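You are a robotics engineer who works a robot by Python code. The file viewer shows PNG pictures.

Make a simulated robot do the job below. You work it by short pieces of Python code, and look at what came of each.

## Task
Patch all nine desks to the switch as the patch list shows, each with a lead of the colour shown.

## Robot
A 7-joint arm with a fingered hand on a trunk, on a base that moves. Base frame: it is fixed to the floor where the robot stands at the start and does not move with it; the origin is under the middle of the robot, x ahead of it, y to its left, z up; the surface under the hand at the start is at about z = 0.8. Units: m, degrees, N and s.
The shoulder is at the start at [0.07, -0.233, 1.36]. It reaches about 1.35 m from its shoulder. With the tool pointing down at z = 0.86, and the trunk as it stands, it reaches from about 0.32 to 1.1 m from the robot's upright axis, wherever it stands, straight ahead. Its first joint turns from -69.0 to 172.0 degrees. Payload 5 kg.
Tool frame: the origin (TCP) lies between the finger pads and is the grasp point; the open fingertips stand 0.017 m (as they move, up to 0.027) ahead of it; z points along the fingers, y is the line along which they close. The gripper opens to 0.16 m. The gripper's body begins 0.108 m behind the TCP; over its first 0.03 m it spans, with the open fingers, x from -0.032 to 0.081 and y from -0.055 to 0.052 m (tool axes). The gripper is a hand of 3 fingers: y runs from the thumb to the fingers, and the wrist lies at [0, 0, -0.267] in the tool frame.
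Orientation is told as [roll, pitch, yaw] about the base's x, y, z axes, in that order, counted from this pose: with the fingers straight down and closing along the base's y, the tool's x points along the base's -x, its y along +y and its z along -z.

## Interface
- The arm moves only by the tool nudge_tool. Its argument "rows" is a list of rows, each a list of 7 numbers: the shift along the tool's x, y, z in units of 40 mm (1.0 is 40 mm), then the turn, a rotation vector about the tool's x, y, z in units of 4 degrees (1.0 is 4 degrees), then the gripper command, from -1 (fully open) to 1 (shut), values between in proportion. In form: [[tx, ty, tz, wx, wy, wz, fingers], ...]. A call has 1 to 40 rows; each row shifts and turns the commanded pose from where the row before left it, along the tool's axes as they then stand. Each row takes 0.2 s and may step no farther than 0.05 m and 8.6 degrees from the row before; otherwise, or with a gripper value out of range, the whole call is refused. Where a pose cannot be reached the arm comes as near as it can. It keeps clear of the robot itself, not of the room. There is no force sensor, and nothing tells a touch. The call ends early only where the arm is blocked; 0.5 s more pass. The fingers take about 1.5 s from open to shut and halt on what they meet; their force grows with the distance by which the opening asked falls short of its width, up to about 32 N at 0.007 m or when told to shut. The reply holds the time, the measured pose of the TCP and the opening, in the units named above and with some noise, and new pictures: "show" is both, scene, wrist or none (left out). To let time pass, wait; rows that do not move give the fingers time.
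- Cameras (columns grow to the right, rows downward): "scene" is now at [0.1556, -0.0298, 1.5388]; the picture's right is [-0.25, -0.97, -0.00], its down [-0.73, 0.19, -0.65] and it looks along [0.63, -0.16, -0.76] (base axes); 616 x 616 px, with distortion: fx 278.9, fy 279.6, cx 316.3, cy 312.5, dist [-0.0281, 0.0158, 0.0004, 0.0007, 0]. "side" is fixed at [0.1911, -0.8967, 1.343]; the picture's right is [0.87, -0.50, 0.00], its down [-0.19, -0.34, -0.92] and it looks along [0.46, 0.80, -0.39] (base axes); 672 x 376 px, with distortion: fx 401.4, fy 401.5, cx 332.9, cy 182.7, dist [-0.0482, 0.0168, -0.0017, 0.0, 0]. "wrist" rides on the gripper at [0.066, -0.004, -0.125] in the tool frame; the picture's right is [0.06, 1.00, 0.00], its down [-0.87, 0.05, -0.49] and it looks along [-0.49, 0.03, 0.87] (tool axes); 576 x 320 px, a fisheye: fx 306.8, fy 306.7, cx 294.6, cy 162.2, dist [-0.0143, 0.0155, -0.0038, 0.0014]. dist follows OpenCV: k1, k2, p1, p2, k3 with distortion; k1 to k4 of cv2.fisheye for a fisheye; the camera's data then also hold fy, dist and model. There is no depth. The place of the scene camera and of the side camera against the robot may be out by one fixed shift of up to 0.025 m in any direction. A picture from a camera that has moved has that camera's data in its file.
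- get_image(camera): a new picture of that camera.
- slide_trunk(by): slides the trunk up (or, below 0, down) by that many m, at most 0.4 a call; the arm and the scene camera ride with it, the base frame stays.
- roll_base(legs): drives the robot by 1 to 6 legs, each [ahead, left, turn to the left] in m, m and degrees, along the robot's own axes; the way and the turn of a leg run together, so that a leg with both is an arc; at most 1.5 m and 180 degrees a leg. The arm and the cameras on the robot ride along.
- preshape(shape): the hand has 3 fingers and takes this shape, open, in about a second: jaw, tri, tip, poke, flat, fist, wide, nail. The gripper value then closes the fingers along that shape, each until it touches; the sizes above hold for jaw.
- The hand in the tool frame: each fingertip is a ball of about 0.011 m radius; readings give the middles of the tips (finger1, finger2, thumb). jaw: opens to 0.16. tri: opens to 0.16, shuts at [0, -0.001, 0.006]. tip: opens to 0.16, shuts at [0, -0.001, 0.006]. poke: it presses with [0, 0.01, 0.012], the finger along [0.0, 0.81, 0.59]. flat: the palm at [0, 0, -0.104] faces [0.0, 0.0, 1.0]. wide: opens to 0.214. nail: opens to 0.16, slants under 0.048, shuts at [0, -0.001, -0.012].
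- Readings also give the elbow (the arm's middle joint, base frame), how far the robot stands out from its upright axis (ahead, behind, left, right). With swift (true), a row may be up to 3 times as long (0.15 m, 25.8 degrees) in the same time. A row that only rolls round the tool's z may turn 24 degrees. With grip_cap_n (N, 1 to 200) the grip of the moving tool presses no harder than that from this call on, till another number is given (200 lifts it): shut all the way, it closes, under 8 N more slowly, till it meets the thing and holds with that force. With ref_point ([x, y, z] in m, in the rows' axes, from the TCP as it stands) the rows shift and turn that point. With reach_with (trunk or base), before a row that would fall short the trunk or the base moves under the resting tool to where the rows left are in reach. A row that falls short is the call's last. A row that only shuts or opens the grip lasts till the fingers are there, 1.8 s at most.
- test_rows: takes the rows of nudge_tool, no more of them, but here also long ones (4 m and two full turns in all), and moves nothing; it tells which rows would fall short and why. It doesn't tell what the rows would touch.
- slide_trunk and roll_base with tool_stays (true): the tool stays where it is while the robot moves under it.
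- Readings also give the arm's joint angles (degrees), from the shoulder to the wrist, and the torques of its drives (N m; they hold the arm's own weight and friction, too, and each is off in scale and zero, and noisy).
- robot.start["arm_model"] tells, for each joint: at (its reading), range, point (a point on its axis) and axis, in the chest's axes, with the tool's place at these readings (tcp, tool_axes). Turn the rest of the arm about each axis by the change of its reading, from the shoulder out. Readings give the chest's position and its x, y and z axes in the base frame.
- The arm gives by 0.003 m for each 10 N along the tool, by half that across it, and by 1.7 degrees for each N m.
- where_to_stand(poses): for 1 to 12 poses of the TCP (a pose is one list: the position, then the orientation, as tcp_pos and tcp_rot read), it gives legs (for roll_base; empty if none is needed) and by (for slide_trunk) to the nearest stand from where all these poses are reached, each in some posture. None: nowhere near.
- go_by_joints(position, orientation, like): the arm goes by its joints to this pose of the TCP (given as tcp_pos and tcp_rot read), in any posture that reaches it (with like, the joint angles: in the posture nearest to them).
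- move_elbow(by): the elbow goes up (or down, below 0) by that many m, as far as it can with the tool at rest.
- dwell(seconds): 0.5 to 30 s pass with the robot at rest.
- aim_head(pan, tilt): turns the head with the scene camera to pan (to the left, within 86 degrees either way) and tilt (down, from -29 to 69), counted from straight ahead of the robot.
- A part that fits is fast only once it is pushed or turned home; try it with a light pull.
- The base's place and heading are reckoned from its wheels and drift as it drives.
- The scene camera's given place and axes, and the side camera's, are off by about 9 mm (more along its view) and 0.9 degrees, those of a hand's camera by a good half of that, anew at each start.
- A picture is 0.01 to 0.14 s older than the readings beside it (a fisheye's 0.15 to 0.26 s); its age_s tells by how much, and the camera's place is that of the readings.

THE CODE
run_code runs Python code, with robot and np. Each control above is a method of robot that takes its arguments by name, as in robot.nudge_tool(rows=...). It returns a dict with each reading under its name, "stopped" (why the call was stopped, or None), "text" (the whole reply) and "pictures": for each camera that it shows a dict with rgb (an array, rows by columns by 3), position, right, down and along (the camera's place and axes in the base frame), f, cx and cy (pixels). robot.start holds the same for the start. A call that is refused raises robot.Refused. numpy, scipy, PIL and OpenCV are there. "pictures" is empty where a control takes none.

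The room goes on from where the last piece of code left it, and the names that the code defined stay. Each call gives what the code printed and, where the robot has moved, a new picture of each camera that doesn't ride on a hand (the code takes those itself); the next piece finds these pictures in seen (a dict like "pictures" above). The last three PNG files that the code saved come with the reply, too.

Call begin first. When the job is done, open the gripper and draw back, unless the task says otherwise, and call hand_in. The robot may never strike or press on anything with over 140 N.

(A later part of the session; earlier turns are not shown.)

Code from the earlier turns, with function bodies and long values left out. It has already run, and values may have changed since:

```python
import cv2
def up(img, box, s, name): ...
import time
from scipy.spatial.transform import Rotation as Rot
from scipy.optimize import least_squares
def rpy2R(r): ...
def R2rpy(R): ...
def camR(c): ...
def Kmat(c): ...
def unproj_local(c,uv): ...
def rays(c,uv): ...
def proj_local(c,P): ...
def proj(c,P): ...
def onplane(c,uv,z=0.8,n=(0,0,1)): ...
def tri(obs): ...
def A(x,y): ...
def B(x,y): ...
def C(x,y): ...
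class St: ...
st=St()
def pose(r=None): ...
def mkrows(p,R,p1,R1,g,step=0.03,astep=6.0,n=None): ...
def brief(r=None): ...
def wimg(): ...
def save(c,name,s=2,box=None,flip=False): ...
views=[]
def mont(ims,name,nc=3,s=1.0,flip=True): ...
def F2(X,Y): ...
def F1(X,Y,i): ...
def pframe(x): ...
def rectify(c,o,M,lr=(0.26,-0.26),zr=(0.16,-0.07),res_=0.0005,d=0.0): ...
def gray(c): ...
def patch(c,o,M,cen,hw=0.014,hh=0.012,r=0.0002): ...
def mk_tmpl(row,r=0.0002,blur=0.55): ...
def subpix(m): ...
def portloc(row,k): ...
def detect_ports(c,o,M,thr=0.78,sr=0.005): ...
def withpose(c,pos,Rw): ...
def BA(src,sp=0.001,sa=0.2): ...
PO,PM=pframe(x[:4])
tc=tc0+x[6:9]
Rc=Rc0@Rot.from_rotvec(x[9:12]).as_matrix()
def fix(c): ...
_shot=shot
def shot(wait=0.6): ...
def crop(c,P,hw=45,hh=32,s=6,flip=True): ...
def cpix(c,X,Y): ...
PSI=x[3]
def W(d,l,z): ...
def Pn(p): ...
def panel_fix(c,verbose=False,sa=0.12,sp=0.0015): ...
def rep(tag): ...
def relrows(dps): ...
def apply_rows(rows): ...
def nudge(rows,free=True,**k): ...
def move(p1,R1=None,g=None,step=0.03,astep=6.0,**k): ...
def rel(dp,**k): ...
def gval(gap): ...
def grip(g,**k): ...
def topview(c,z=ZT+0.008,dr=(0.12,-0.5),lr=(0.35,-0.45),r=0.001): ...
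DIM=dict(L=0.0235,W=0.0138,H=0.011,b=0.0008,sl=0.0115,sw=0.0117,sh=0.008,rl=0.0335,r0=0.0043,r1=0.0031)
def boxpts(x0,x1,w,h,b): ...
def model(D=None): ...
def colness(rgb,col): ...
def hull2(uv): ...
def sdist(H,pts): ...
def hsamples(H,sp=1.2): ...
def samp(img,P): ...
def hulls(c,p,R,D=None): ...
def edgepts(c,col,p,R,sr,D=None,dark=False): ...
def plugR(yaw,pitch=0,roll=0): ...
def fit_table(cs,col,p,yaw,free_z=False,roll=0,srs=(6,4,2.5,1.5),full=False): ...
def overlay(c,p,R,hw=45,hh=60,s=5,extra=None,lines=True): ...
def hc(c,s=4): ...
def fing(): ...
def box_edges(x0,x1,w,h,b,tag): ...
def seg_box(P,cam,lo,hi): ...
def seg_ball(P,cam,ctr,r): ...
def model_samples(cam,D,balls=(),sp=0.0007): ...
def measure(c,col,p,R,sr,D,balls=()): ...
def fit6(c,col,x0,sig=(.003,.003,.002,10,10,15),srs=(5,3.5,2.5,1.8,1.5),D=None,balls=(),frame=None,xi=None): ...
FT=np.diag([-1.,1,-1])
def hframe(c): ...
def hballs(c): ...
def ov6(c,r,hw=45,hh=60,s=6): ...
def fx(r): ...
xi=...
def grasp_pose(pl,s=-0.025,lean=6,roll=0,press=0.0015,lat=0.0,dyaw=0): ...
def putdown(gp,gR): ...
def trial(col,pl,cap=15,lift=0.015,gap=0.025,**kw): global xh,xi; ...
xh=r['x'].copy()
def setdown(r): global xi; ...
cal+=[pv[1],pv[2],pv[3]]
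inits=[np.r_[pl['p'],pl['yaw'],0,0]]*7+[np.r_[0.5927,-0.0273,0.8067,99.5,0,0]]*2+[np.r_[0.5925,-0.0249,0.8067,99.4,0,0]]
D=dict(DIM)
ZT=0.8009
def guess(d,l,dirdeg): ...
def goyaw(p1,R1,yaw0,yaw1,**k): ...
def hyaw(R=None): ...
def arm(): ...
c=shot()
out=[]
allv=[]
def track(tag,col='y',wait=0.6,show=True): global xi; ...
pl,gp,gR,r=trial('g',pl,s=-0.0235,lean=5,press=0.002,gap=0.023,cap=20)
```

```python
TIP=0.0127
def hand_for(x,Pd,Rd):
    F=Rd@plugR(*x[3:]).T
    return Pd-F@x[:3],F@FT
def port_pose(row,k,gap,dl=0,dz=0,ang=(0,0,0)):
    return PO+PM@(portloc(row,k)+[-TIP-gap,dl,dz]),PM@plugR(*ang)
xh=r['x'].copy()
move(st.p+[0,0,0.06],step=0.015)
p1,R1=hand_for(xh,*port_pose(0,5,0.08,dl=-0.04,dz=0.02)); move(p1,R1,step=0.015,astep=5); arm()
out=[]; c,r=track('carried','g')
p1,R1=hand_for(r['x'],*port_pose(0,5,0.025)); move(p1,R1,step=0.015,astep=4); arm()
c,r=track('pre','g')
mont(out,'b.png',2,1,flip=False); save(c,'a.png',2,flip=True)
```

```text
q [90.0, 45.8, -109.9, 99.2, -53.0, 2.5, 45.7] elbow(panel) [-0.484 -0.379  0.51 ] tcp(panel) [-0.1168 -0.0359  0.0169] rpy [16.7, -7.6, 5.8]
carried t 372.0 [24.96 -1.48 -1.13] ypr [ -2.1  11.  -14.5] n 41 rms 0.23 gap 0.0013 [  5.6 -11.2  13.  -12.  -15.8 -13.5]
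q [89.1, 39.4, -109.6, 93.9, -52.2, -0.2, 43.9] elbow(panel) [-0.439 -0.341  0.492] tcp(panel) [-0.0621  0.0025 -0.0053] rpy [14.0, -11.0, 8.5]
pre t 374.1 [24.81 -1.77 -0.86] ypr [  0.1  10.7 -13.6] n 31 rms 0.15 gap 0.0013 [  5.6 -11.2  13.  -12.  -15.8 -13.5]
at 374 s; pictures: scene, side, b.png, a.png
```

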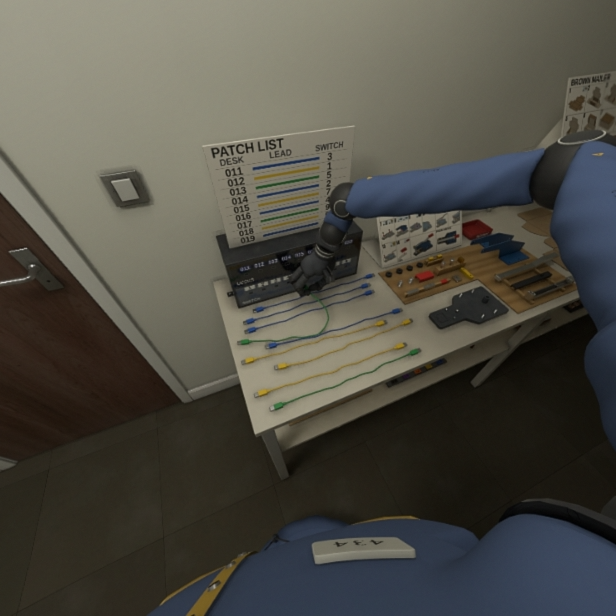

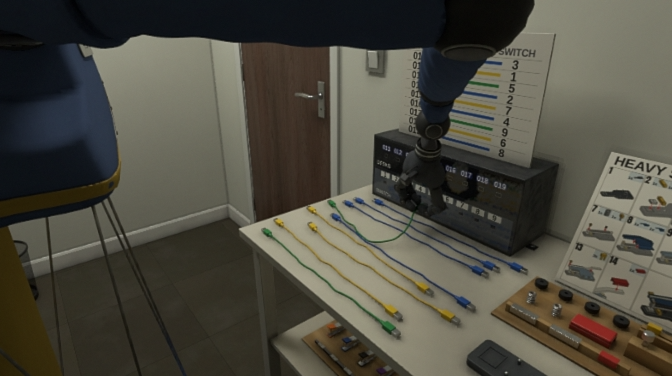

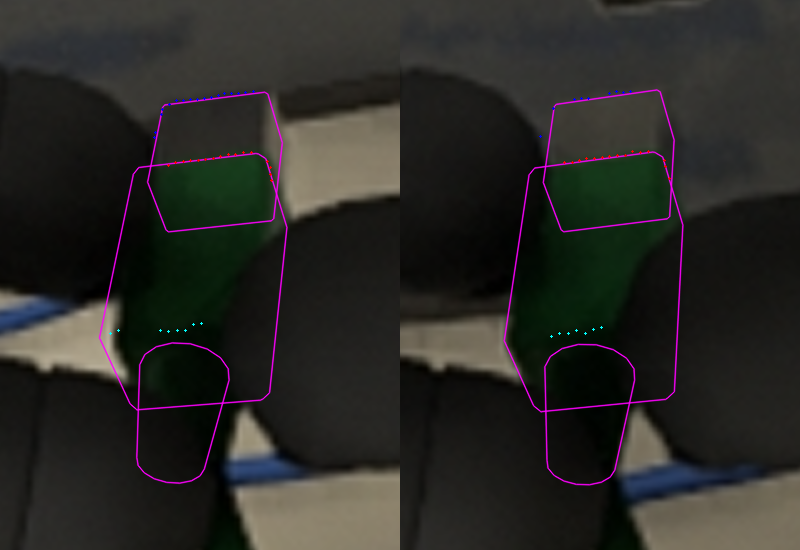

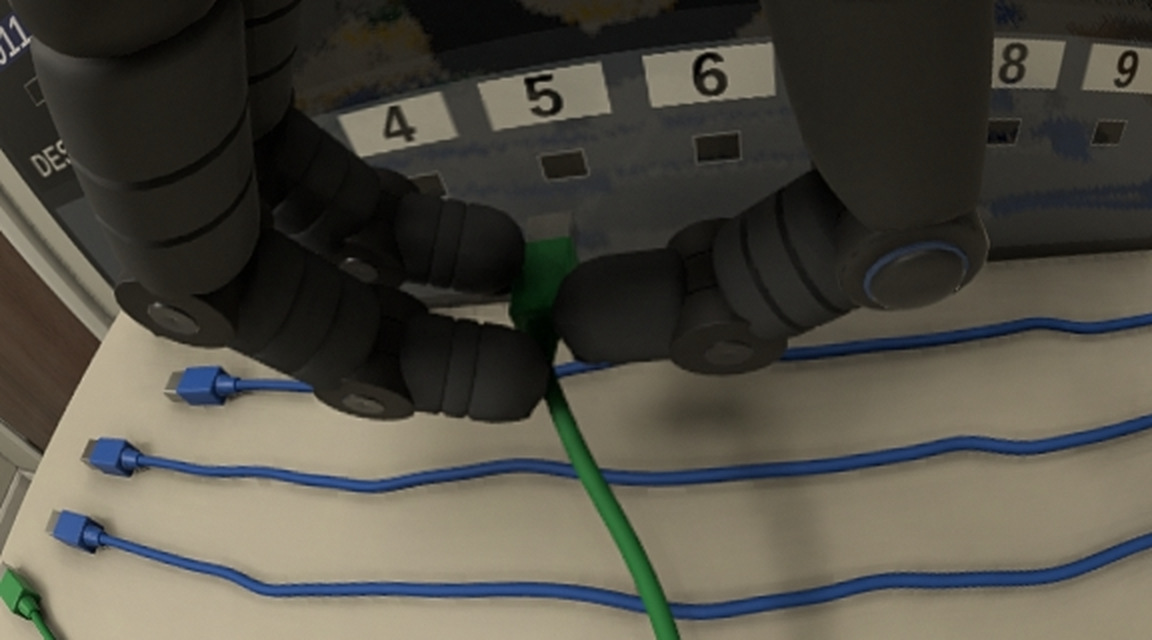

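```python
def shot(wait=0.6,n=1):
    c=fix(_shot(wait))
    if n>1:
        acc=c['rgb'].astype(np.float32)
        for i in range(n-1): acc+=wimg()['rgb']
        c['f32']=acc/n; c['rgb']=np.round(acc/n).astype(np.uint8)
    else: c['f32']=c['rgb'].astype(np.float32)
    return c
t0=time.time(); c=shot(0.5,8); print(time.time()-t0, c['t'])
c1=shot(0); print((c1['rgb']-c['f32'])[150:200,290:320].std(), c1['t'])
def enh(c,gain=None):
    f=c.get('f32',c['rgb'].astype(np.float32)); return np.clip(255*(np.log(f+6)-np.log(10))/(np.log(150)-np.log(10)),0,255).astype(np.uint8)
e=dict(c); e['rgb']=enh(c)
mont([overlay(e,c['tcp']+c['R']@FT@r['x'][:3],c['R']@FT@plugR(*r['x'][3:]),45,70,7,lines=l) for l in (False,True)],'a.png',2,1,flip=False)
print(robot.dwell(seconds=0.5)['time'])
```

```text
15.697315692901611 374.6
0.78576374 374.6
375.1
at 375 s; pictures: scene, side, a.png
```

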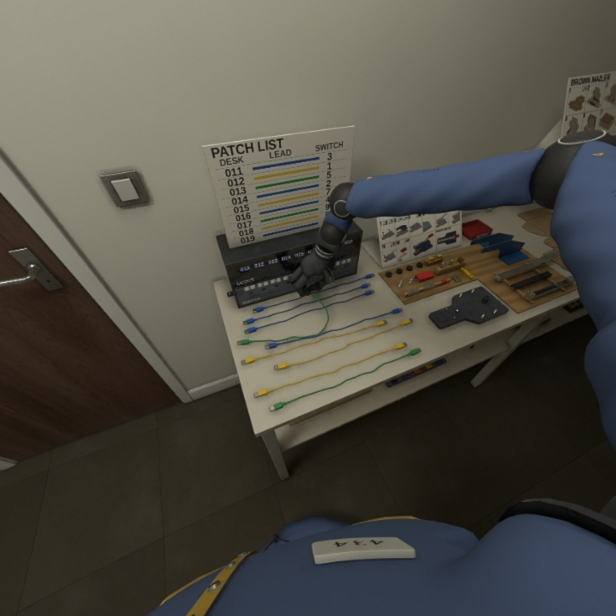

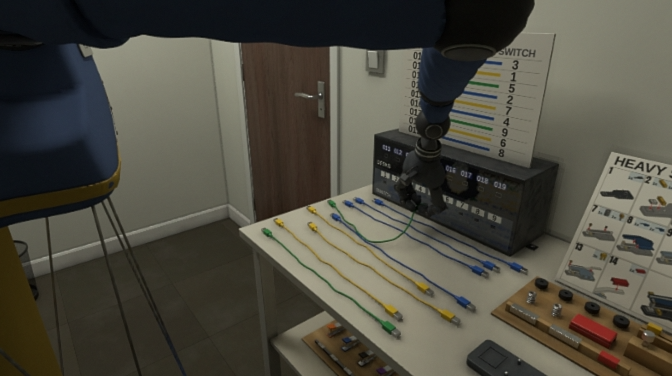

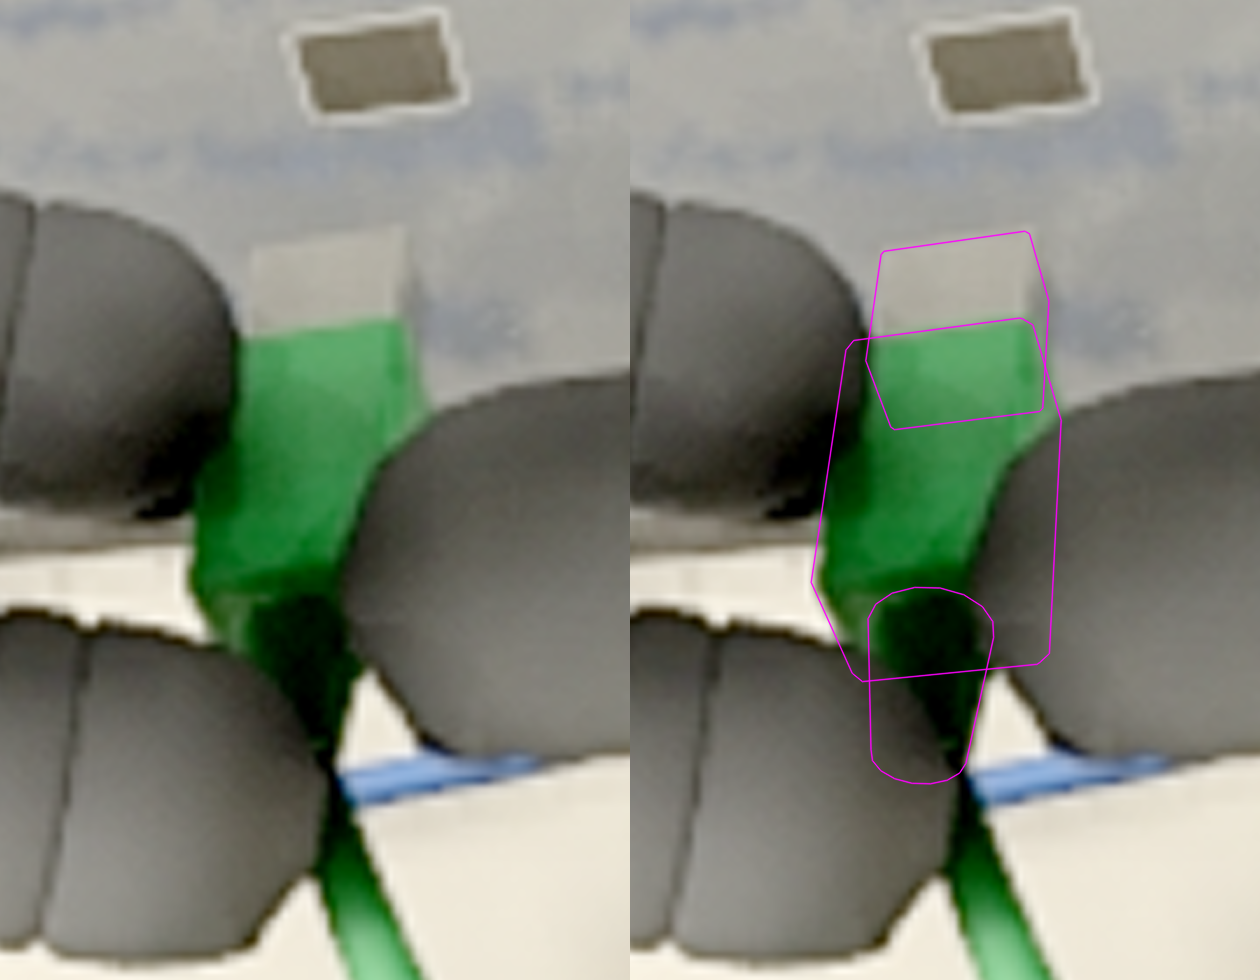

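```python
def measure(c,col,p,R,sr,D,balls=()):
    cam=R.T@(c['position']-p)
    P,T,N,K=model_samples(cam,D,[(R.T@(b-p),r) for b,r in balls])
    uv=proj(c,p+P@R.T); t=proj(c,p+(P+T*1e-4)@R.T)-uv; n=np.c_[t[:,1],-t[:,0]]; n/=np.linalg.norm(n,axis=1)[:,None]
    n*=np.sign(((proj(c,p+(P+N*1e-4)@R.T)-uv)*n).sum(1))[:,None]
    key='cn'+col
    if key not in c: c[key]=colness(c['rgb'],col)
    S_=np.arange(-sr-2,sr+2.01,0.25); Q=uv[:,None,:]+S_[None,:,None]*n[:,None,:]; Tg=S_[2:-2]
    tt_=np.c_[-n[:,1],n[:,0]][:,None,:]
    sm=lambda im:(samp(im,Q)*2+samp(im,Q+tt_)+samp(im,Q-tt_))/4
    pc=sm(c[key]); pg=sm(gray(c))
    gc=-(pc[:,4:]-pc[:,:-4]); gg=pg[:,4:]-pg[:,:-4]; out=[]
    for i in range(len(P)):
        if not(3<uv[i,0]<572 and 3<uv[i,1]<316): continue
        if K[i] in(0,3): V=np.c_[gg[i]*0.6,np.maximum(gc[i],0)*1.5]
        elif K[i]==1: V=np.c_[gg[i],gc[i]*0.7]
        else: V=np.c_[gg[i],gc[i]*0.5]
        mag=np.linalg.norm(V,axis=1)
        ispk=np.r_[False,(mag[1:-1]>=mag[:-2])&(mag[1:-1]>=mag[2:]),False]
        w=np.minimum(mag,25+0.3*mag)*ispk*(abs(Tg)<=sr)*np.exp(-0.5*(Tg/(0.9*sr))**2); j=np.argmax(w)
        if w[j]<2.5: continue
        g=V@V[j]/mag[j]; sl=slice(max(0,j-4),j+5); a=np.maximum(g[sl]-0.3*g[j],0); tt=(a*Tg[sl]).sum()/a.sum()
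        out.append((P[i],uv[i]+tt*n[i],n[i],K[i]))
    if not out: return None
    return [np.array(a) for a in zip(*out)]
def hballs(c):
    B=[]
    for t,r,sg in zip(c['tips'],(0.0106,0.0106,0.0118),(1,1,-1)):
        t=np.array([{0:0.015,1:-0.015,2:0}[len(B)//3],t[1],-0.012 if sg>0 else -0.0133]) if t[2]<-0.005 else t
        for k in (0,0.006,0.012): B.append((c['tcp']+c['R']@(t+[0,sg*k,-k*0.35]),r+0.0003))
    return B
for cc,x0 in zip(cal,inits):
    ft=fit6(cc,'y',x0,sig=(.01,.01,.01,10,10,10),balls=hballs(cc)); print(fx(ft))
def ov6(c,r,hw=45,hh=60,s=6,e=True):
    p,R=r['p'],r['R']; u,v=proj(c,p+R@[-0.011,0,0])[0]
    d=dict(c)
    if e and gray(c)[130:200,280:330].mean()<70: d['rgb']=enh(c)
    im=np.ascontiguousarray(overlay(d,p,R,hw,hh,s)[::-1,::-1])
    for q,k in zip(r['q'],r['K']): cv2.circle(im,tuple(int(a) for a in np.round((q-[u-hw,v-hh])*s)),1,[(255,0,0),(0,255,255),(0,0,255),(255,255,0)][k],-1)
    return im[::-1,::-1]
outs=[]
for cc in allv[-3:]+[c]:
    ft=fit6(cc,'g',xh,balls=hballs(cc),frame=hframe(cc),srs=(4,2.5,1.8,1.5),sig=(.003,.003,.003,10,10,15)); print(fx(ft)); outs.append(ov6(cc,ft,35,55,6))
mont(outs,'a.png',4,1,flip=False)
```

```text
[600.49 -21.01 805.88] ypr [89.2  1.5  0.2] n 148 rms 0.20
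[599.12 -22.01 806.41] ypr [90.2  1.4  5. ] n 144 rms 0.13
[599.78 -20.72 803.96] ypr [89.3  1.7  1. ] n 152 rms 0.19
[600.8  -19.99 806.07] ypr [88.9  0.5 -1.1] n 143 rms 0.10
[600.63 -21.58 806.77] ypr [88.7 -0.8 -1.4] n 149 rms 0.20
[601.55 -20.76 806.49] ypr [89.4 -1.7  1.5] n 138 rms 0.13
[599.76 -21.44 807.15] ypr [88.8 -0.5 -0.8] n 142 rms 0.18
[592.69 -27.53 806.5 ] ypr [98.2  2.3 -3. ] n 190 rms 0.21
[593.07 -27.41 806.89] ypr [99.6 -0.3  0.4] n 184 rms 0.20
[592.63 -25.09 806.5 ] ypr [99.2  0.7 -1.1] n 149 rms 0.20
[24.71 -1.88 -0.35] ypr [  1.1   8.  -17.2] n 83 rms 0.20
[24.87 -1.98 -0.94] ypr [  0.3   9.8 -15.5] n 65 rms 0.20
[25.19 -1.91 -1.38] ypr [  0.4  10.1 -15.4] n 66 rms 0.21
[24.91 -1.99 -0.92] ypr [  0.3  10.1 -14.9] n 66 rms 0.22
at 375 s; pictures: a.png
```

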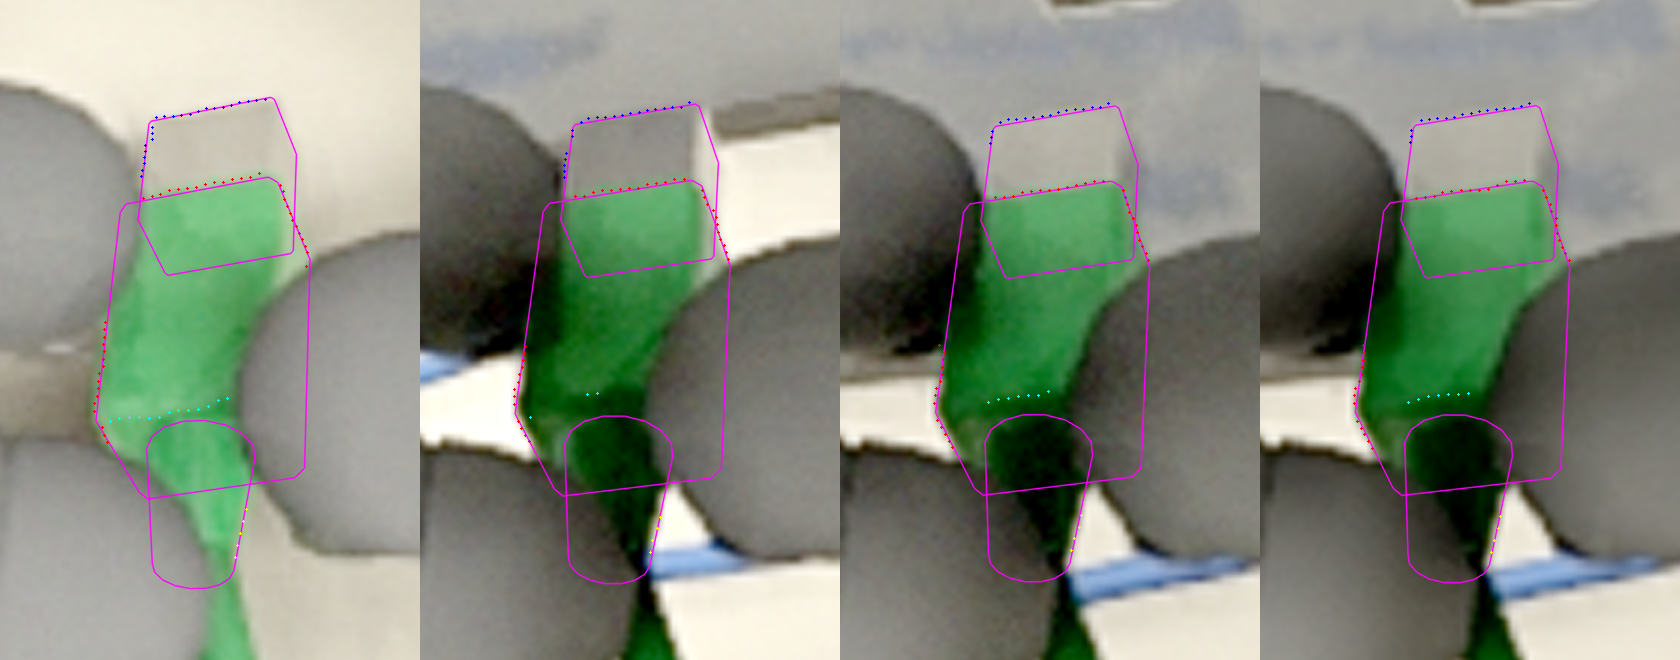

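```python
xh=np.array([0.0249,-0.00195,-0.001,0.3,10,-15.2]); xi=None
def look(row,k,col,tag='',sig=(.001,.001,.001,3,3,4),wait=0.5,show=True):
    c=shot(wait); allv.append(c); o=panel_fix(c)
    if o is None: print('  (no panel fix)'); o=c; o['nd']=0; o['rms']=0
    r=fit6(o,col,xh,balls=hballs(o),frame=hframe(o),srs=(3.5,2.5,1.8,1.5),sig=sig)
    if r is None:
        F=o['R']@FT; r=dict(x=xh.copy(),p=o['tcp']+F@xh[:3],R=F@plugR(*xh[3:]),n=0,rms=0,q=[],K=[])
    tip=Pn(r['p']+r['R']@[TIP,0,0])-portloc(row,k); ang=Rot.from_matrix(PM.T@r['R']).as_euler('xyz',degrees=True)[::-1]
    F=o['R']@FT; tip0=Pn(o['tcp']+F@(xh[:3]+plugR(*xh[3:])@[TIP,0,0]))-portloc(row,k)
    print(tag,'tip',np.round(tip*1000,2),'(ref',np.round(tip0*1000,2),') ang',np.round(ang,1),'| hand',fx(r),'| lag',np.round((o['tcp']-st.p)@PM*1000,1),'nd',o['nd'],'gap',st.r['finger_gap'])
    r.update(tip=tip,tip0=tip0,ang=ang,o=o)
    if show:
        fr=[proj(o,[PO+PM@(portloc(row,k)+[0,a*0.0063,b*0.00435]) for a,b in((1,1),(1,-1),(-1,-1),(-1,1))])]
        d=dict(o); d['rgb']=enh(o); im=overlay(d,r['p']+r['R']@[0.008,0,0],r['R'],36,52,5,lines=False)
        u,v=proj(o,r['p']+r['R']@[-0.003,0,0])[0]; im=np.ascontiguousarray(im[::-1,::-1])
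        im2=im.copy()
        for H,cl in zip(hulls(o,r['p'],r['R'])+fr,[(255,0,255)]*3+[(255,0,0)]):
            cv2.polylines(im2,[np.round((H-[u-36,v-52])*5*16).astype(np.int32)],True,cl,1,cv2.LINE_AA,4)
        out.append(cv2.addWeighted(im,0.45,im2,0.55,0)[::-1,::-1])
    return r
def servo(row,k,r,gap,x=None,dl=0,dz=0,ang=(0,0,0),step=0.004,rot=True):
    """move so that the plug (in-hand pose x) stands at the wanted place; uses the seen hand pose"""
    x=xh if x is None else x; o=r['o']
    Rd=PM@plugR(*ang); tipd=PO+PM@(portloc(row,k)+[-gap,dl,dz])
    if not rot: Rd=o['R']@FT@plugR(*x[3:])
    p1,R1=hand_for(x,tipd-Rd@[TIP,0,0],Rd)
    return move(st.p+(p1-o['tcp']),R1@o['R'].T@st.R,step=step,astep=2,free=False)
out=[]
r=look(0,5,'g','25'); servo(0,5,r,0.008)
r=look(0,5,'g','8'); servo(0,5,r,0.003)
r=look(0,5,'g','3')
mont(out,'a.png',4,1,flip=False); save(enh(r['o']),'b.png',2,flip=True)
```

```text
25 tip [-25.93   0.43   0.57] (ref [-26.03   0.4    0.64] ) ang [ 2.  -1.5 -1.4] | hand [24.98 -1.95 -1.1 ] ypr [  0.3  10.  -15.1] n 66 rms 0.19 | lag [-1.1  0.2  0.9] nd 3 gap 0.0013
8 tip [-7.56  0.62  0.78] (ref [-7.74  0.57  0.65] ) ang [-0.3 -1.4  0.4] | hand [25.05 -1.87 -1.23] ypr [  0.4   8.6 -14.6] n 66 rms 0.22 | lag [-0.8  0.7  1.5] nd 3 gap 0.0013
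3 tip [-1.84 -0.02 -0.32] (ref [-2.94 -0.35  0.3 ] ) ang [-0.  -1.  -0.3] | hand [25.83 -1.84 -2.05] ypr [  0.5   9.2 -15.4] n 64 rms 0.17 | lag [-0.7  0.4  1.8] nd 2 gap 0.0013
at 379 s; pictures: scene, side, a.png, b.png
```

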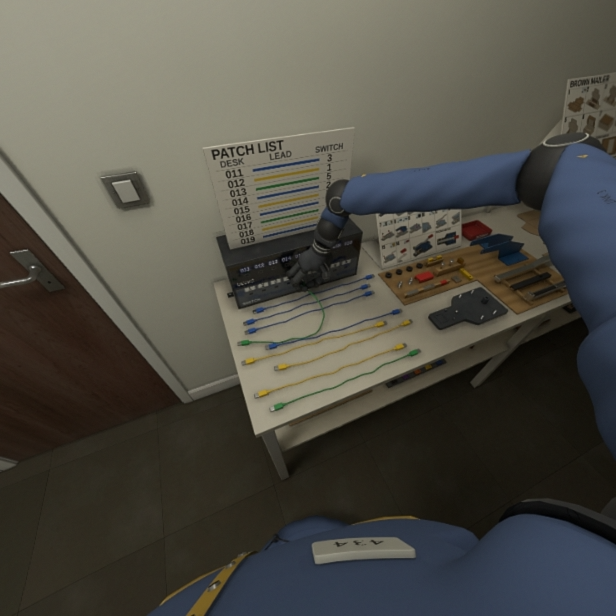

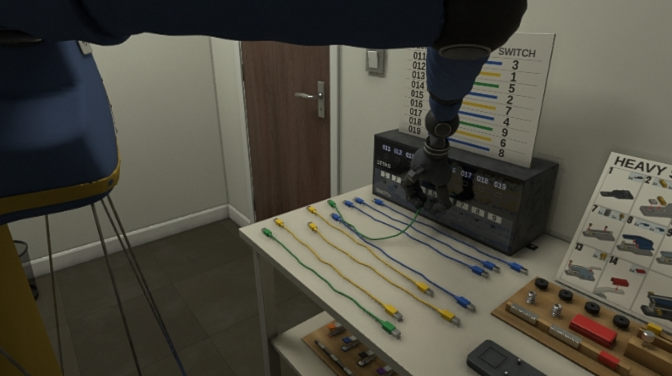

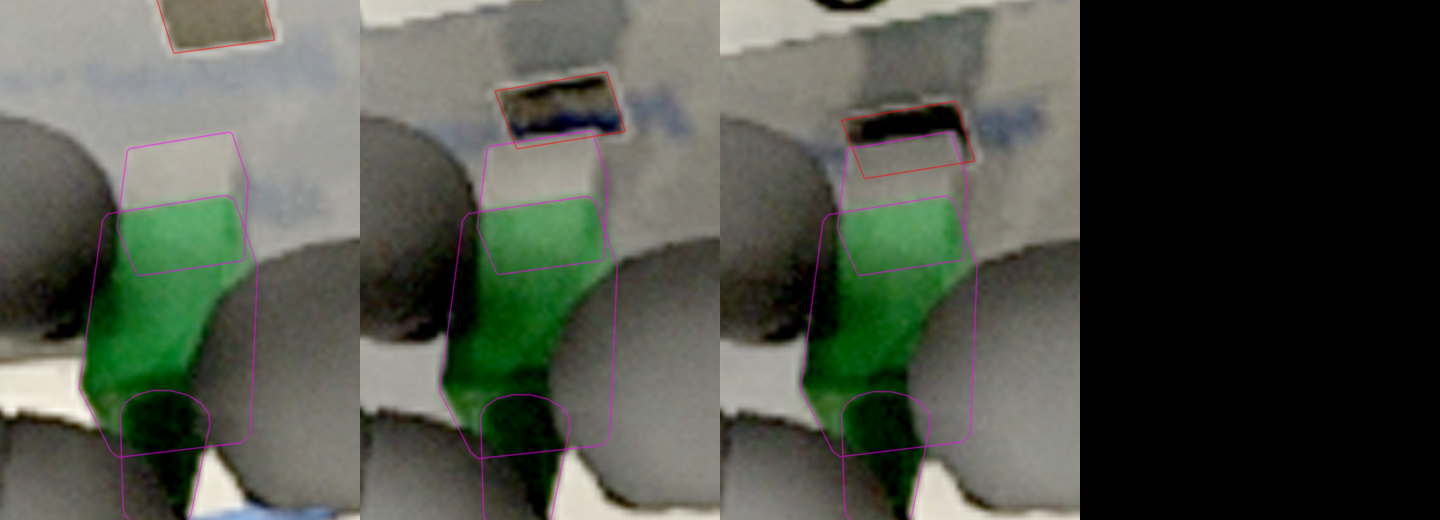

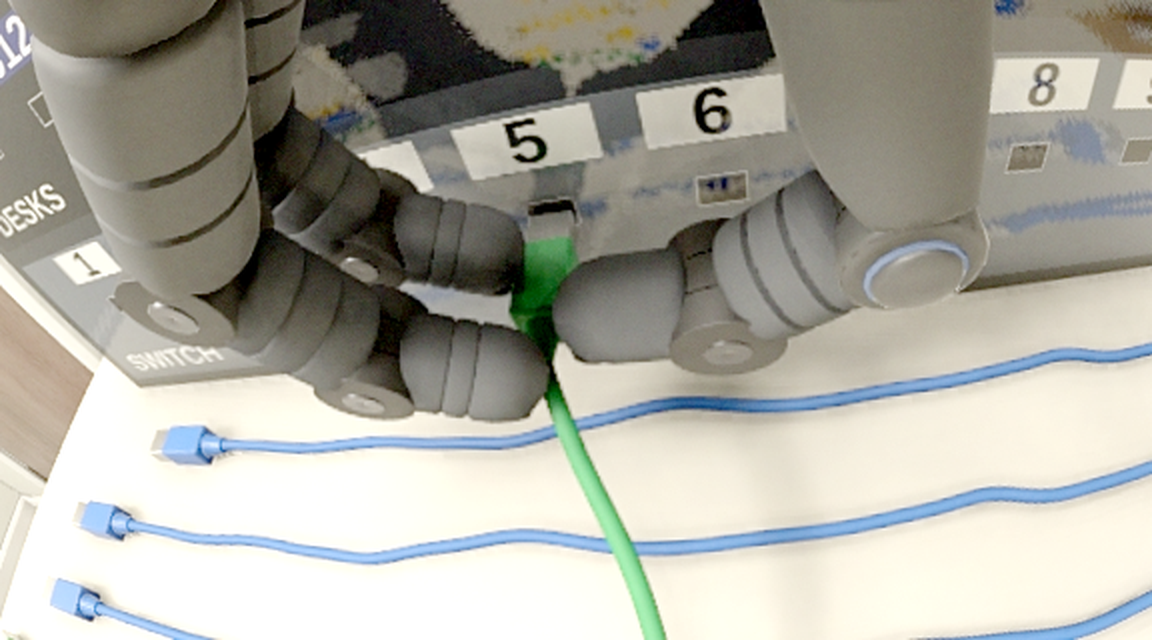

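```python
_pf0=panel_fix
vf=[_pf0(c,sa=0.15) for c in views]
print([(o['nd'],round(o['rms'],2)) for o in vf])
RS=0.00025
def rpatch(c,cen,hw,hh): return patch(c,PO,PM,cen,hw,hh,RS)
LT={}
for row in (0,1):
    for k in range(1,10):
        cen=portloc(row,k)+[0,0,0.0238]; cand=[]
        for o in vf:
            p,L,Z,ok=rpatch(o,cen,0.023,0.014); v=PO+PM@cen-o['position']; dist=np.linalg.norm(v); cs=v@PM[:,0]/dist
            if ok and dist<0.33: cand.append((dist/cs,(p-p.mean())/p.std()))
        A_=np.array([c[1].ravel() for c in cand]); Cm=A_@A_.T/A_.shape[1]; best=np.argmax(np.sort(Cm,1)[:,-4:].sum(1))
        good=sorted([c for c,s_ in zip(cand,Cm[best]) if s_>0.93],key=lambda c:c[0])[:4]
        LT[row,k]=np.mean([g[1] for g in good],0).astype(np.float32)
mont([np.clip(LT[r_,k]*60+110,0,255).astype(np.uint8) for r_ in (1,0) for k in range(1,10)],'a.png',9,1,flip=False)
FEAT=[]
for (row,k),T in LT.items():
    subs=[(-0.0155,0.007,.006,.006),(0.0155,0.007,.006,.006),(-0.0155,-0.007,.006,.006),(0.0155,-0.007,.006,.006),(0,0,.006,.0095)] if row==0 else [(0.009,0,.006,.009),(0,0,.005,.009),(-0.009,0,.006,.009)]
    for l,z,hw,hh in subs:
        cx=int(round((0.023-l)/RS));cy=int(round((0.014-z)/RS));a=int(round(hw/RS));b=int(round(hh/RS))
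        FEAT.append((portloc(row,k)+[0,l,0.0238+z],T[cy-b:cy+b+1,cx-a:cx+a+1].copy(),hw,hh))
def detect_labels(c,sr=0.004,thr=0.93):
    o=[]
    for cen,T,hw,hh in FEAT:
        v=PO+PM@cen-c['position']; dist=np.linalg.norm(v)
        if v@PM[:,0]/dist<0.4 or dist>0.3: continue
        u=proj(c,PO+PM@cen)[0]
        if not(15<u[0]<560 and 15<u[1]<305): continue
        p,L,Z,ok=rpatch(c,cen,hw+sr,hh+sr)
        if not ok: continue
        s_=subpix(cv2.matchTemplate(p,T,cv2.TM_CCOEFF_NORMED))
        if s_ is None or s_[2]<thr: continue
        l=sr-s_[0]*RS; z=sr-s_[1]*RS
        o.append((cen,proj(c,PO+PM@(cen+[0,l,z]))[0]))
    return o
def panel_fix(c,sa=0.12,sp=0.0015):
    d=[(portloc(r,k),uv) for r,k,uv,*_ in detect_ports(c,PO,PM,sr=0.004)]+detect_labels(c)
    if len(d)<3: return None
    P=PO+np.array([a for a,b in d])@PM.T; uv=np.array([b for a,b in d])
    def f(e):
        Rt=Rot.from_rotvec(e[3:]).as_matrix()@c['R']; pt=c['tcp']+e[:3]
        return np.r_[((proj_local(c,(P-pt-Rt@tc)@(Rt@Rc))-uv)/0.2).ravel(),e[:3]/sp,np.degrees(e[3:])/sa]
    s=least_squares(f,np.zeros(6),x_scale=1e-3,loss='soft_l1',f_scale=1.5)
    s=least_squares(f,s.x,x_scale=1e-3,loss='cauchy',f_scale=2); e=s.x
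    Rt=Rot.from_rotvec(e[3:]).as_matrix()@c['R']; pt=c['tcp']+e[:3]
    o=withpose(c,pt+Rt@tc,Rt@Rc); o['tcp']=pt;o['R']=Rt;o['nd']=len(d);o['e']=e
    o['rms']=np.sqrt(np.median((s.fun[:-6]*0.2)**2))
    return o
for c in allv[-4:]+views[13:15]:
    t0=time.time(); a=_pf0(c); b=panel_fix(c); print(np.round(Pn(a['tcp'])*1000,2),a['nd'],np.round(Pn(b['tcp'])*1000,2),b['nd'],round(b['rms'],2),np.round(np.degrees(b['e'][3:]),2),round(time.time()-t0,1))
```

```text
[(11, np.float64(0.07)), (11, np.float64(0.07)), (14, np.float64(0.07)), (16, np.float64(0.07)), (10, np.float64(0.07)), (11, np.float64(0.1)), (10, np.float64(0.09)), (11, np.float64(0.07)), (16, np.float64(0.06)), (13, np.float64(0.06)), (11, np.float64(0.08)), (13, np.float64(0.05)), (13, np.float64(0.06)), (7, np.float64(0.04)), (5, np.float64(0.05)), (11, np.float64(0.09))]
[-63.22   2.03  -3.12] 3 [-63.99   1.92  -2.8 ] 23 0.08 [-0.01 -0.1   0.09] 0.7
[-63.41   1.96  -3.07] 3 [-64.19   1.82  -2.74] 23 0.08 [-0.   -0.1   0.08] 0.8
[-45.13   3.46  -2.05] 3 [-45.42   3.43  -1.78] 25 0.12 [ 0.03 -0.03 -0.05] 0.7
[-40.32   2.55  -2.46] 2 [-40.48   2.49  -2.44] 21 0.09 [ 0.02 -0.06 -0.02] 0.6
[-77.86  51.7   18.87] 7 [-78.06  51.67  18.84] 33 0.06 [-0.06 -0.07  0.06] 0.6
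[-83.11 -80.62  21.81] 5 [-83.22 -80.64  21.78] 28 0.08 [ 0.01 -0.02  0.05] 0.6
at 379 s; pictures: a.png
```

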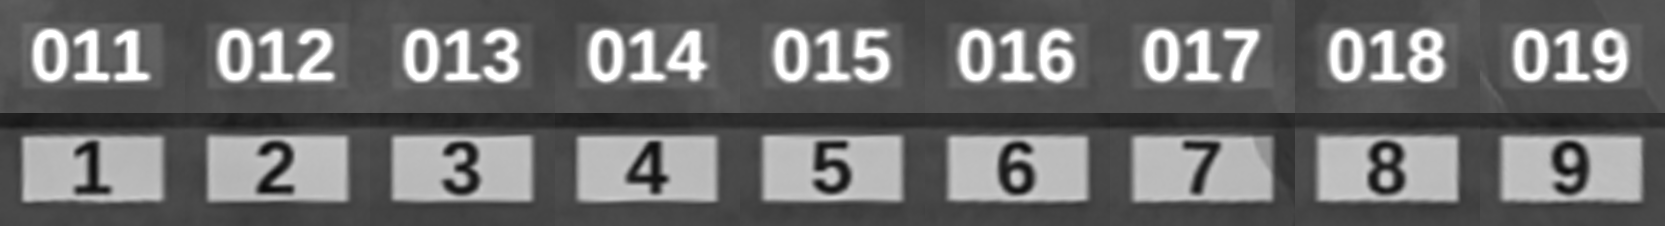

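```python
out=[]
xh=np.array([0.0252,-0.0019,-0.0013,0.3,9.5,-15.2])
r=look(0,5,'g','3'); servo(0,5,r,0.001,rot=False)
r=look(0,5,'g','1')
for i in range(3):
    rel((0.002,0,0),free=False); r=look(0,5,'g','push'); print('    tq',st.r['joint torques'])
mont(out,'a.png',5,1,flip=False)
```

```text
3 tip [-2.48 -0.28 -0.03] (ref [-2.8  -0.39  0.18] ) ang [-0.1 -1.  -0. ] | hand [25.46 -1.87 -1.66] ypr [  0.4   9.2 -15.1] n 64 rms 0.21 | lag [-0.9  0.3  1.7] nd 21 gap 0.0013
1 tip [-1.05  0.07 -0.18] (ref [-1.16 -0.33 -0.11] ) ang [ 0.4 -1.   0.5] | hand [25.28 -1.67 -1.53] ypr [  0.9   9.3 -14.5] n 66 rms 0.20 | lag [-1.1 -0.   1.6] nd 21 gap 0.0013
push tip [1.33 0.27 0.13] (ref [ 1.48 -0.14  0.59] ) ang [ 1.   1.5 -0.8] | hand [25.05 -1.75 -1.3 ] ypr [  0.9  11.9 -15.8] n 68 rms 0.28 | lag [-0.5  0.2  2.3] nd 17 gap 0.0013
    tq [62.35, 2.25, 15.21, -0.66, 1.43, 0.29, 0.15]
push tip [2.27 0.17 0.07] (ref [ 2.4  -0.24  0.45] ) ang [ 0.8  0.8 -1.3] | hand [25.06 -1.72 -1.37] ypr [  0.8  11.2 -16.4] n 70 rms 0.20 | lag [-1.5  0.   2.1] nd 17 gap 0.0001
    tq [62.94, 3.07, 15.86, -2.09, 1.94, -0.12, 0.16]
push tip [ 3.79  0.54 -0.18] (ref [4.34 0.08 0.51] ) ang [ 1.3  2.4 -1.5] | hand [24.67 -1.78 -1.24] ypr [  1.   12.9 -16.5] n 65 rms 0.23 | lag [-1.6  0.4  2.2] nd 17 gap 0.0
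    tq [63.2, 1.95, 15.75, -1.99, 2.06, -0.09, 0.15]
at 384 s; pictures: scene, side, a.png
```

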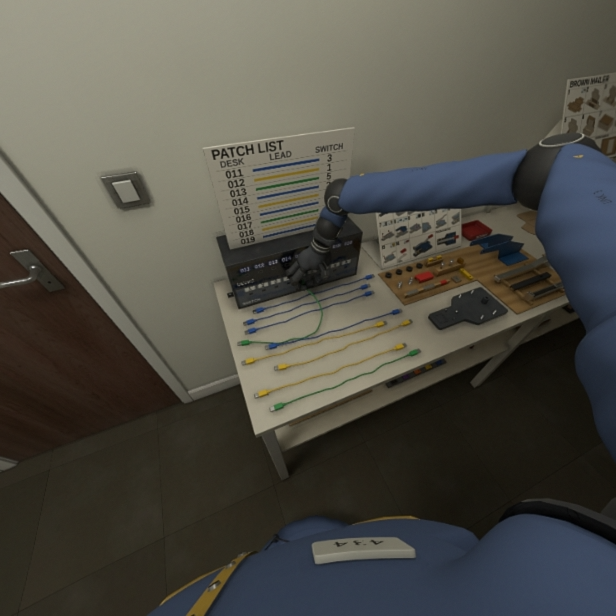

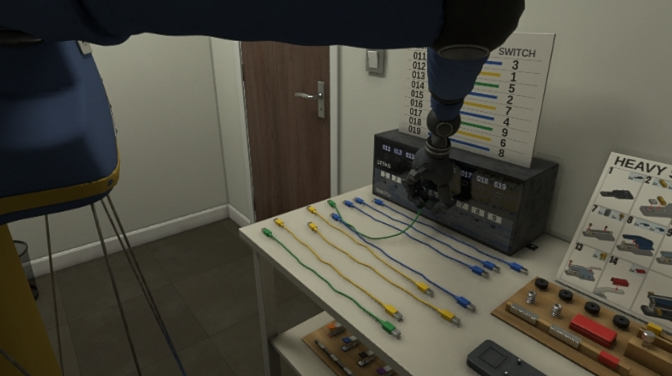

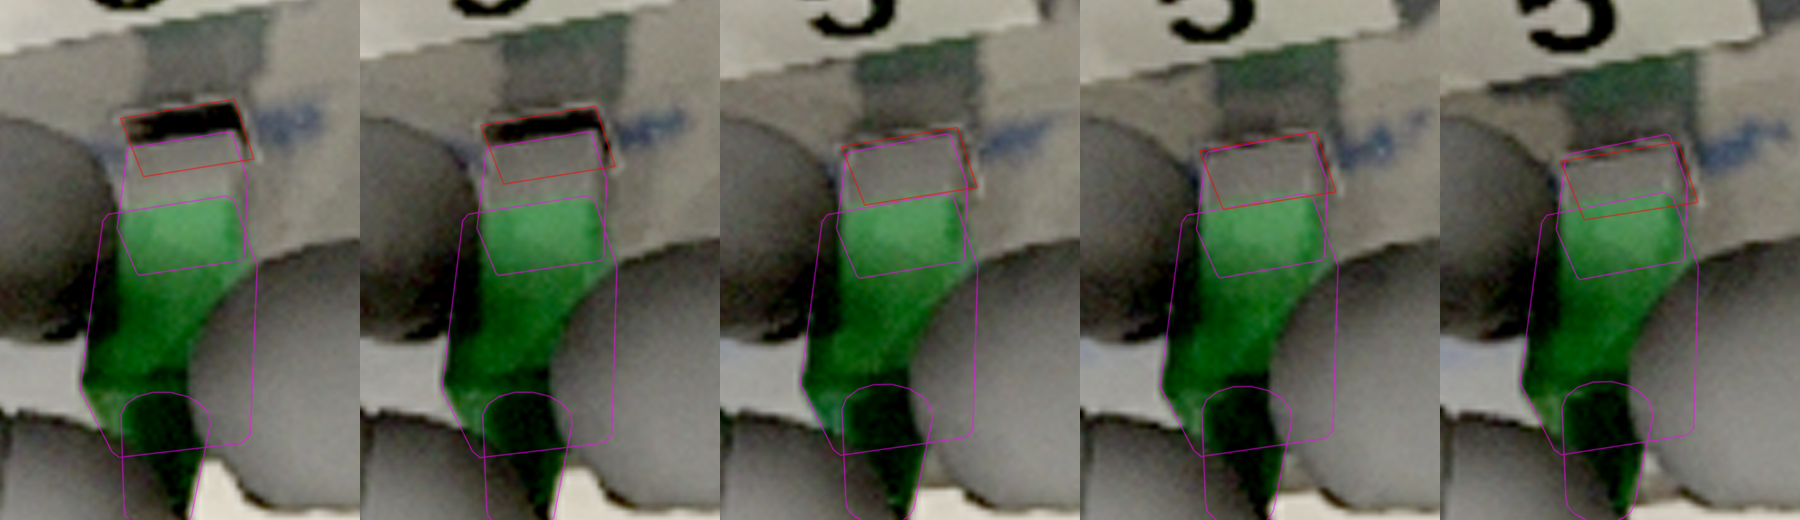

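```python
out=[]
for i in range(4):
    xh=r['x'].copy()
    rel((0.002,0,0),free=False); r=look(0,5,'g','push'); print('    tq',st.r['joint torques'],np.round(np.array(st.r['fingertips'])*1000,1).tolist())
    if abs(r['ang'][1])>7 or r['tip0'][0]-r['tip'][0]>0.0015: break
mont(out,'a.png',5,1,flip=False)
```

```text
push tip [5.37 0.51 0.29] (ref [ 5.19  0.61 -0.19] ) ang [ 1.   1.1 -1.6] | hand [24.87 -1.76 -1.09] ypr [  1.   11.5 -16.6] n 50 rms 0.26 | lag [-2.2  0.5  2.2] nd 17 gap 0.0
    tq [63.74, 2.58, 16.26, -2.5, 2.59, -0.33, 0.12] [[14.4, 6.1, -10.0], [-14.8, 13.1, -11.2], [-0.1, -15.8, -13.5]]
push tip [6.1  0.26 0.24] (ref [6.13 0.71 0.16] ) ang [ 0.2  0.9 -1.5] | hand [24.85 -2.03 -0.99] ypr [  0.3  11.1 -16.6] n 49 rms 0.25 | lag [-3.4  0.7  2.1] nd 16 gap 0.0
    tq [65.11, 1.26, 17.33, -3.16, 3.55, -0.67, 0.16] [[14.4, 6.1, -10.0], [-14.8, 13.1, -11.2], [-0.1, -15.8, -13.5]]
push tip [7.   0.53 0.42] (ref [6.99 0.2  0.2 ] ) ang [ 0.7  0.5 -0.9] | hand [24.87 -1.77 -0.94] ypr [  0.8  10.8 -16. ] n 50 rms 0.20 | lag [-4.5  0.6  2.1] nd 16 gap 0.0
    tq [66.43, 1.84, 17.27, -4.01, 4.17, -1.16, 0.11] [[14.4, 6.1, -10.0], [-14.8, 13.1, -11.2], [-0.1, -15.8, -13.5]]
push tip [ 9.89 -0.32  0.4 ] (ref [9.94 0.22 0.54] ) ang [-0.2  0.8 -0.6] | hand [24.82 -2.1  -0.9 ] ypr [ -0.2  10.9 -15.9] n 47 rms 0.19 | lag [-3.6  0.3  2.2] nd 17 gap 0.0
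    tq [66.28, 2.21, 16.69, -4.32, 3.24, -1.11, 0.1] [[14.4, 6.1, -10.0], [-14.8, 13.1, -11.2], [-0.1, -15.8, -13.5]]
at 388 s; pictures: scene, side, a.png
```

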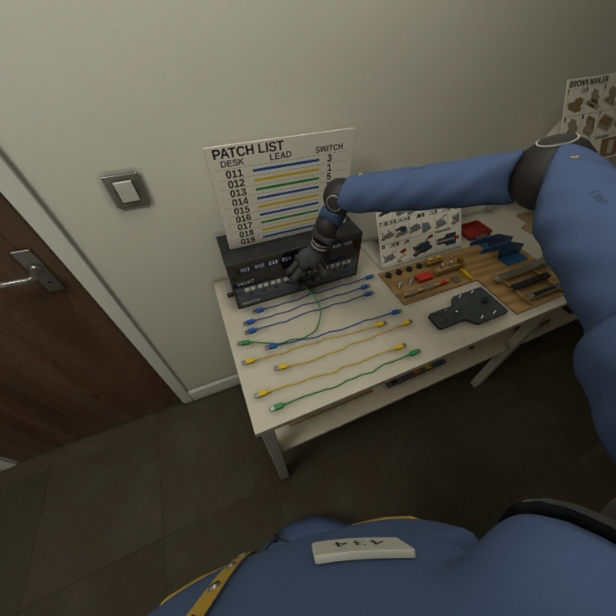

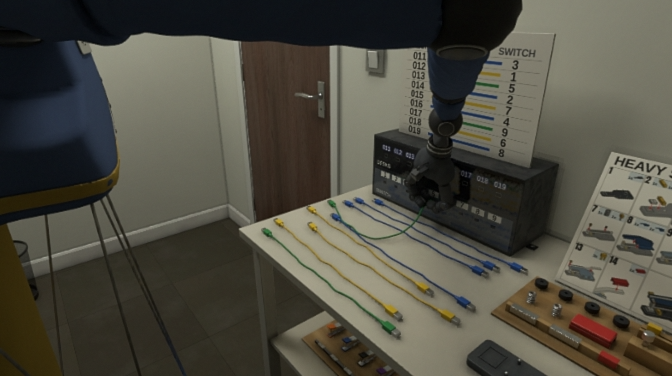

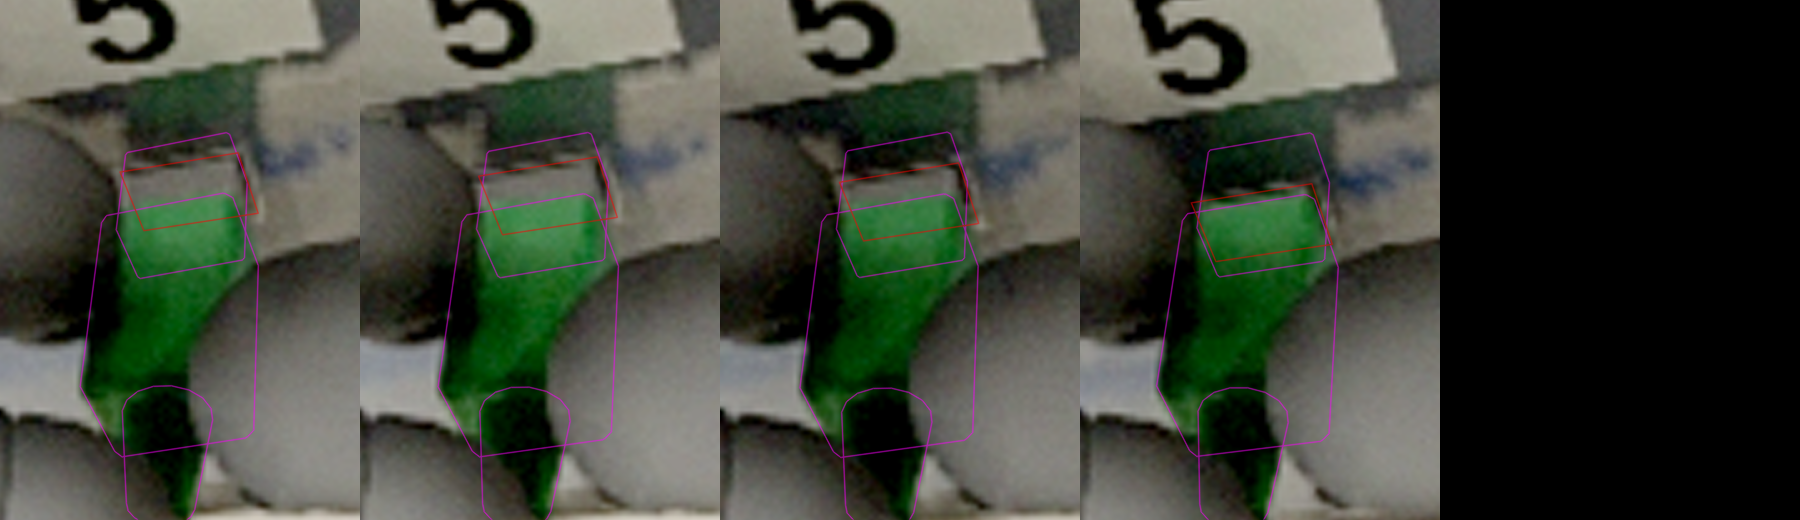

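```python
out=[]
for i in range(4):
    rel((0.002,0,0),free=False); r=look(0,5,'g','push'); print('    tq',st.r['joint torques'],np.round(np.array(st.r['fingertips'])*1000,1).tolist())
    if abs(r['ang'][1])>7 or r['tip0'][0]-r['tip'][0]>0.0015 or (st.p-r['o']['tcp'])@PM[:,0]>0.008: break
mont(out,'a.png',5,1,flip=False)
```

```text
push tip [11.65  0.02  0.41] (ref [11.61  0.23  0.63] ) ang [ 0.3  0.8 -0.3] | hand [24.89 -1.92 -1.03] ypr [  0.3  11.  -15.5] n 47 rms 0.17 | lag [-3.9  0.3  2.3] nd 14 gap 0.0
    tq [67.88, 1.79, 17.08, -4.97, 4.19, -1.47, 0.14] [[14.4, 6.1, -10.0], [-14.8, 13.1, -11.2], [-0.1, -15.8, -13.5]]
push tip [11.7   0.12  0.46] (ref [11.74  0.11  0.65] ) ang [ 0.7  1.  -0.1] | hand [24.81 -1.78 -1.02] ypr [  0.7  11.2 -15.2] n 48 rms 0.11 | lag [-5.8  0.1  2.4] nd 14 gap 0.0
    tq [68.84, 2.78, 17.85, -6.1, 4.84, -2.08, 0.13] [[14.4, 6.1, -10.0], [-15.1, 13.9, -11.4], [-0.1, -15.8, -13.5]]
push tip [11.79  0.28  0.64] (ref [11.93  0.07  0.59] ) ang [0.9 0.2 1. ] | hand [24.71 -1.58 -1.03] ypr [  1.   10.3 -14.2] n 45 rms 0.18 | lag [-7.6 -0.   2.4] nd 14 gap 0.0
    tq [72.04, 2.14, 19.71, -8.47, 6.66, -3.07, 0.17] [[14.4, 6.1, -10.0], [-15.1, 13.9, -11.4], [-0.1, -15.8, -13.5]]
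push tip [12.    0.3   0.23] (ref [12.15  0.11  0.54] ) ang [ 1.1  1.1 -0.2] | hand [24.68 -1.7  -1.16] ypr [  0.9  11.2 -15.3] n 48 rms 0.18 | lag [-9.4  0.   2.4] nd 14 gap 0.0001
    tq [73.52, 0.07, 20.64, -9.51, 8.2, -3.54, 0.13] [[14.4, 6.1, -10.0], [-15.1, 13.9, -11.4], [-0.1, -15.8, -13.5]]
at 392 s; pictures: scene, side, a.png
```

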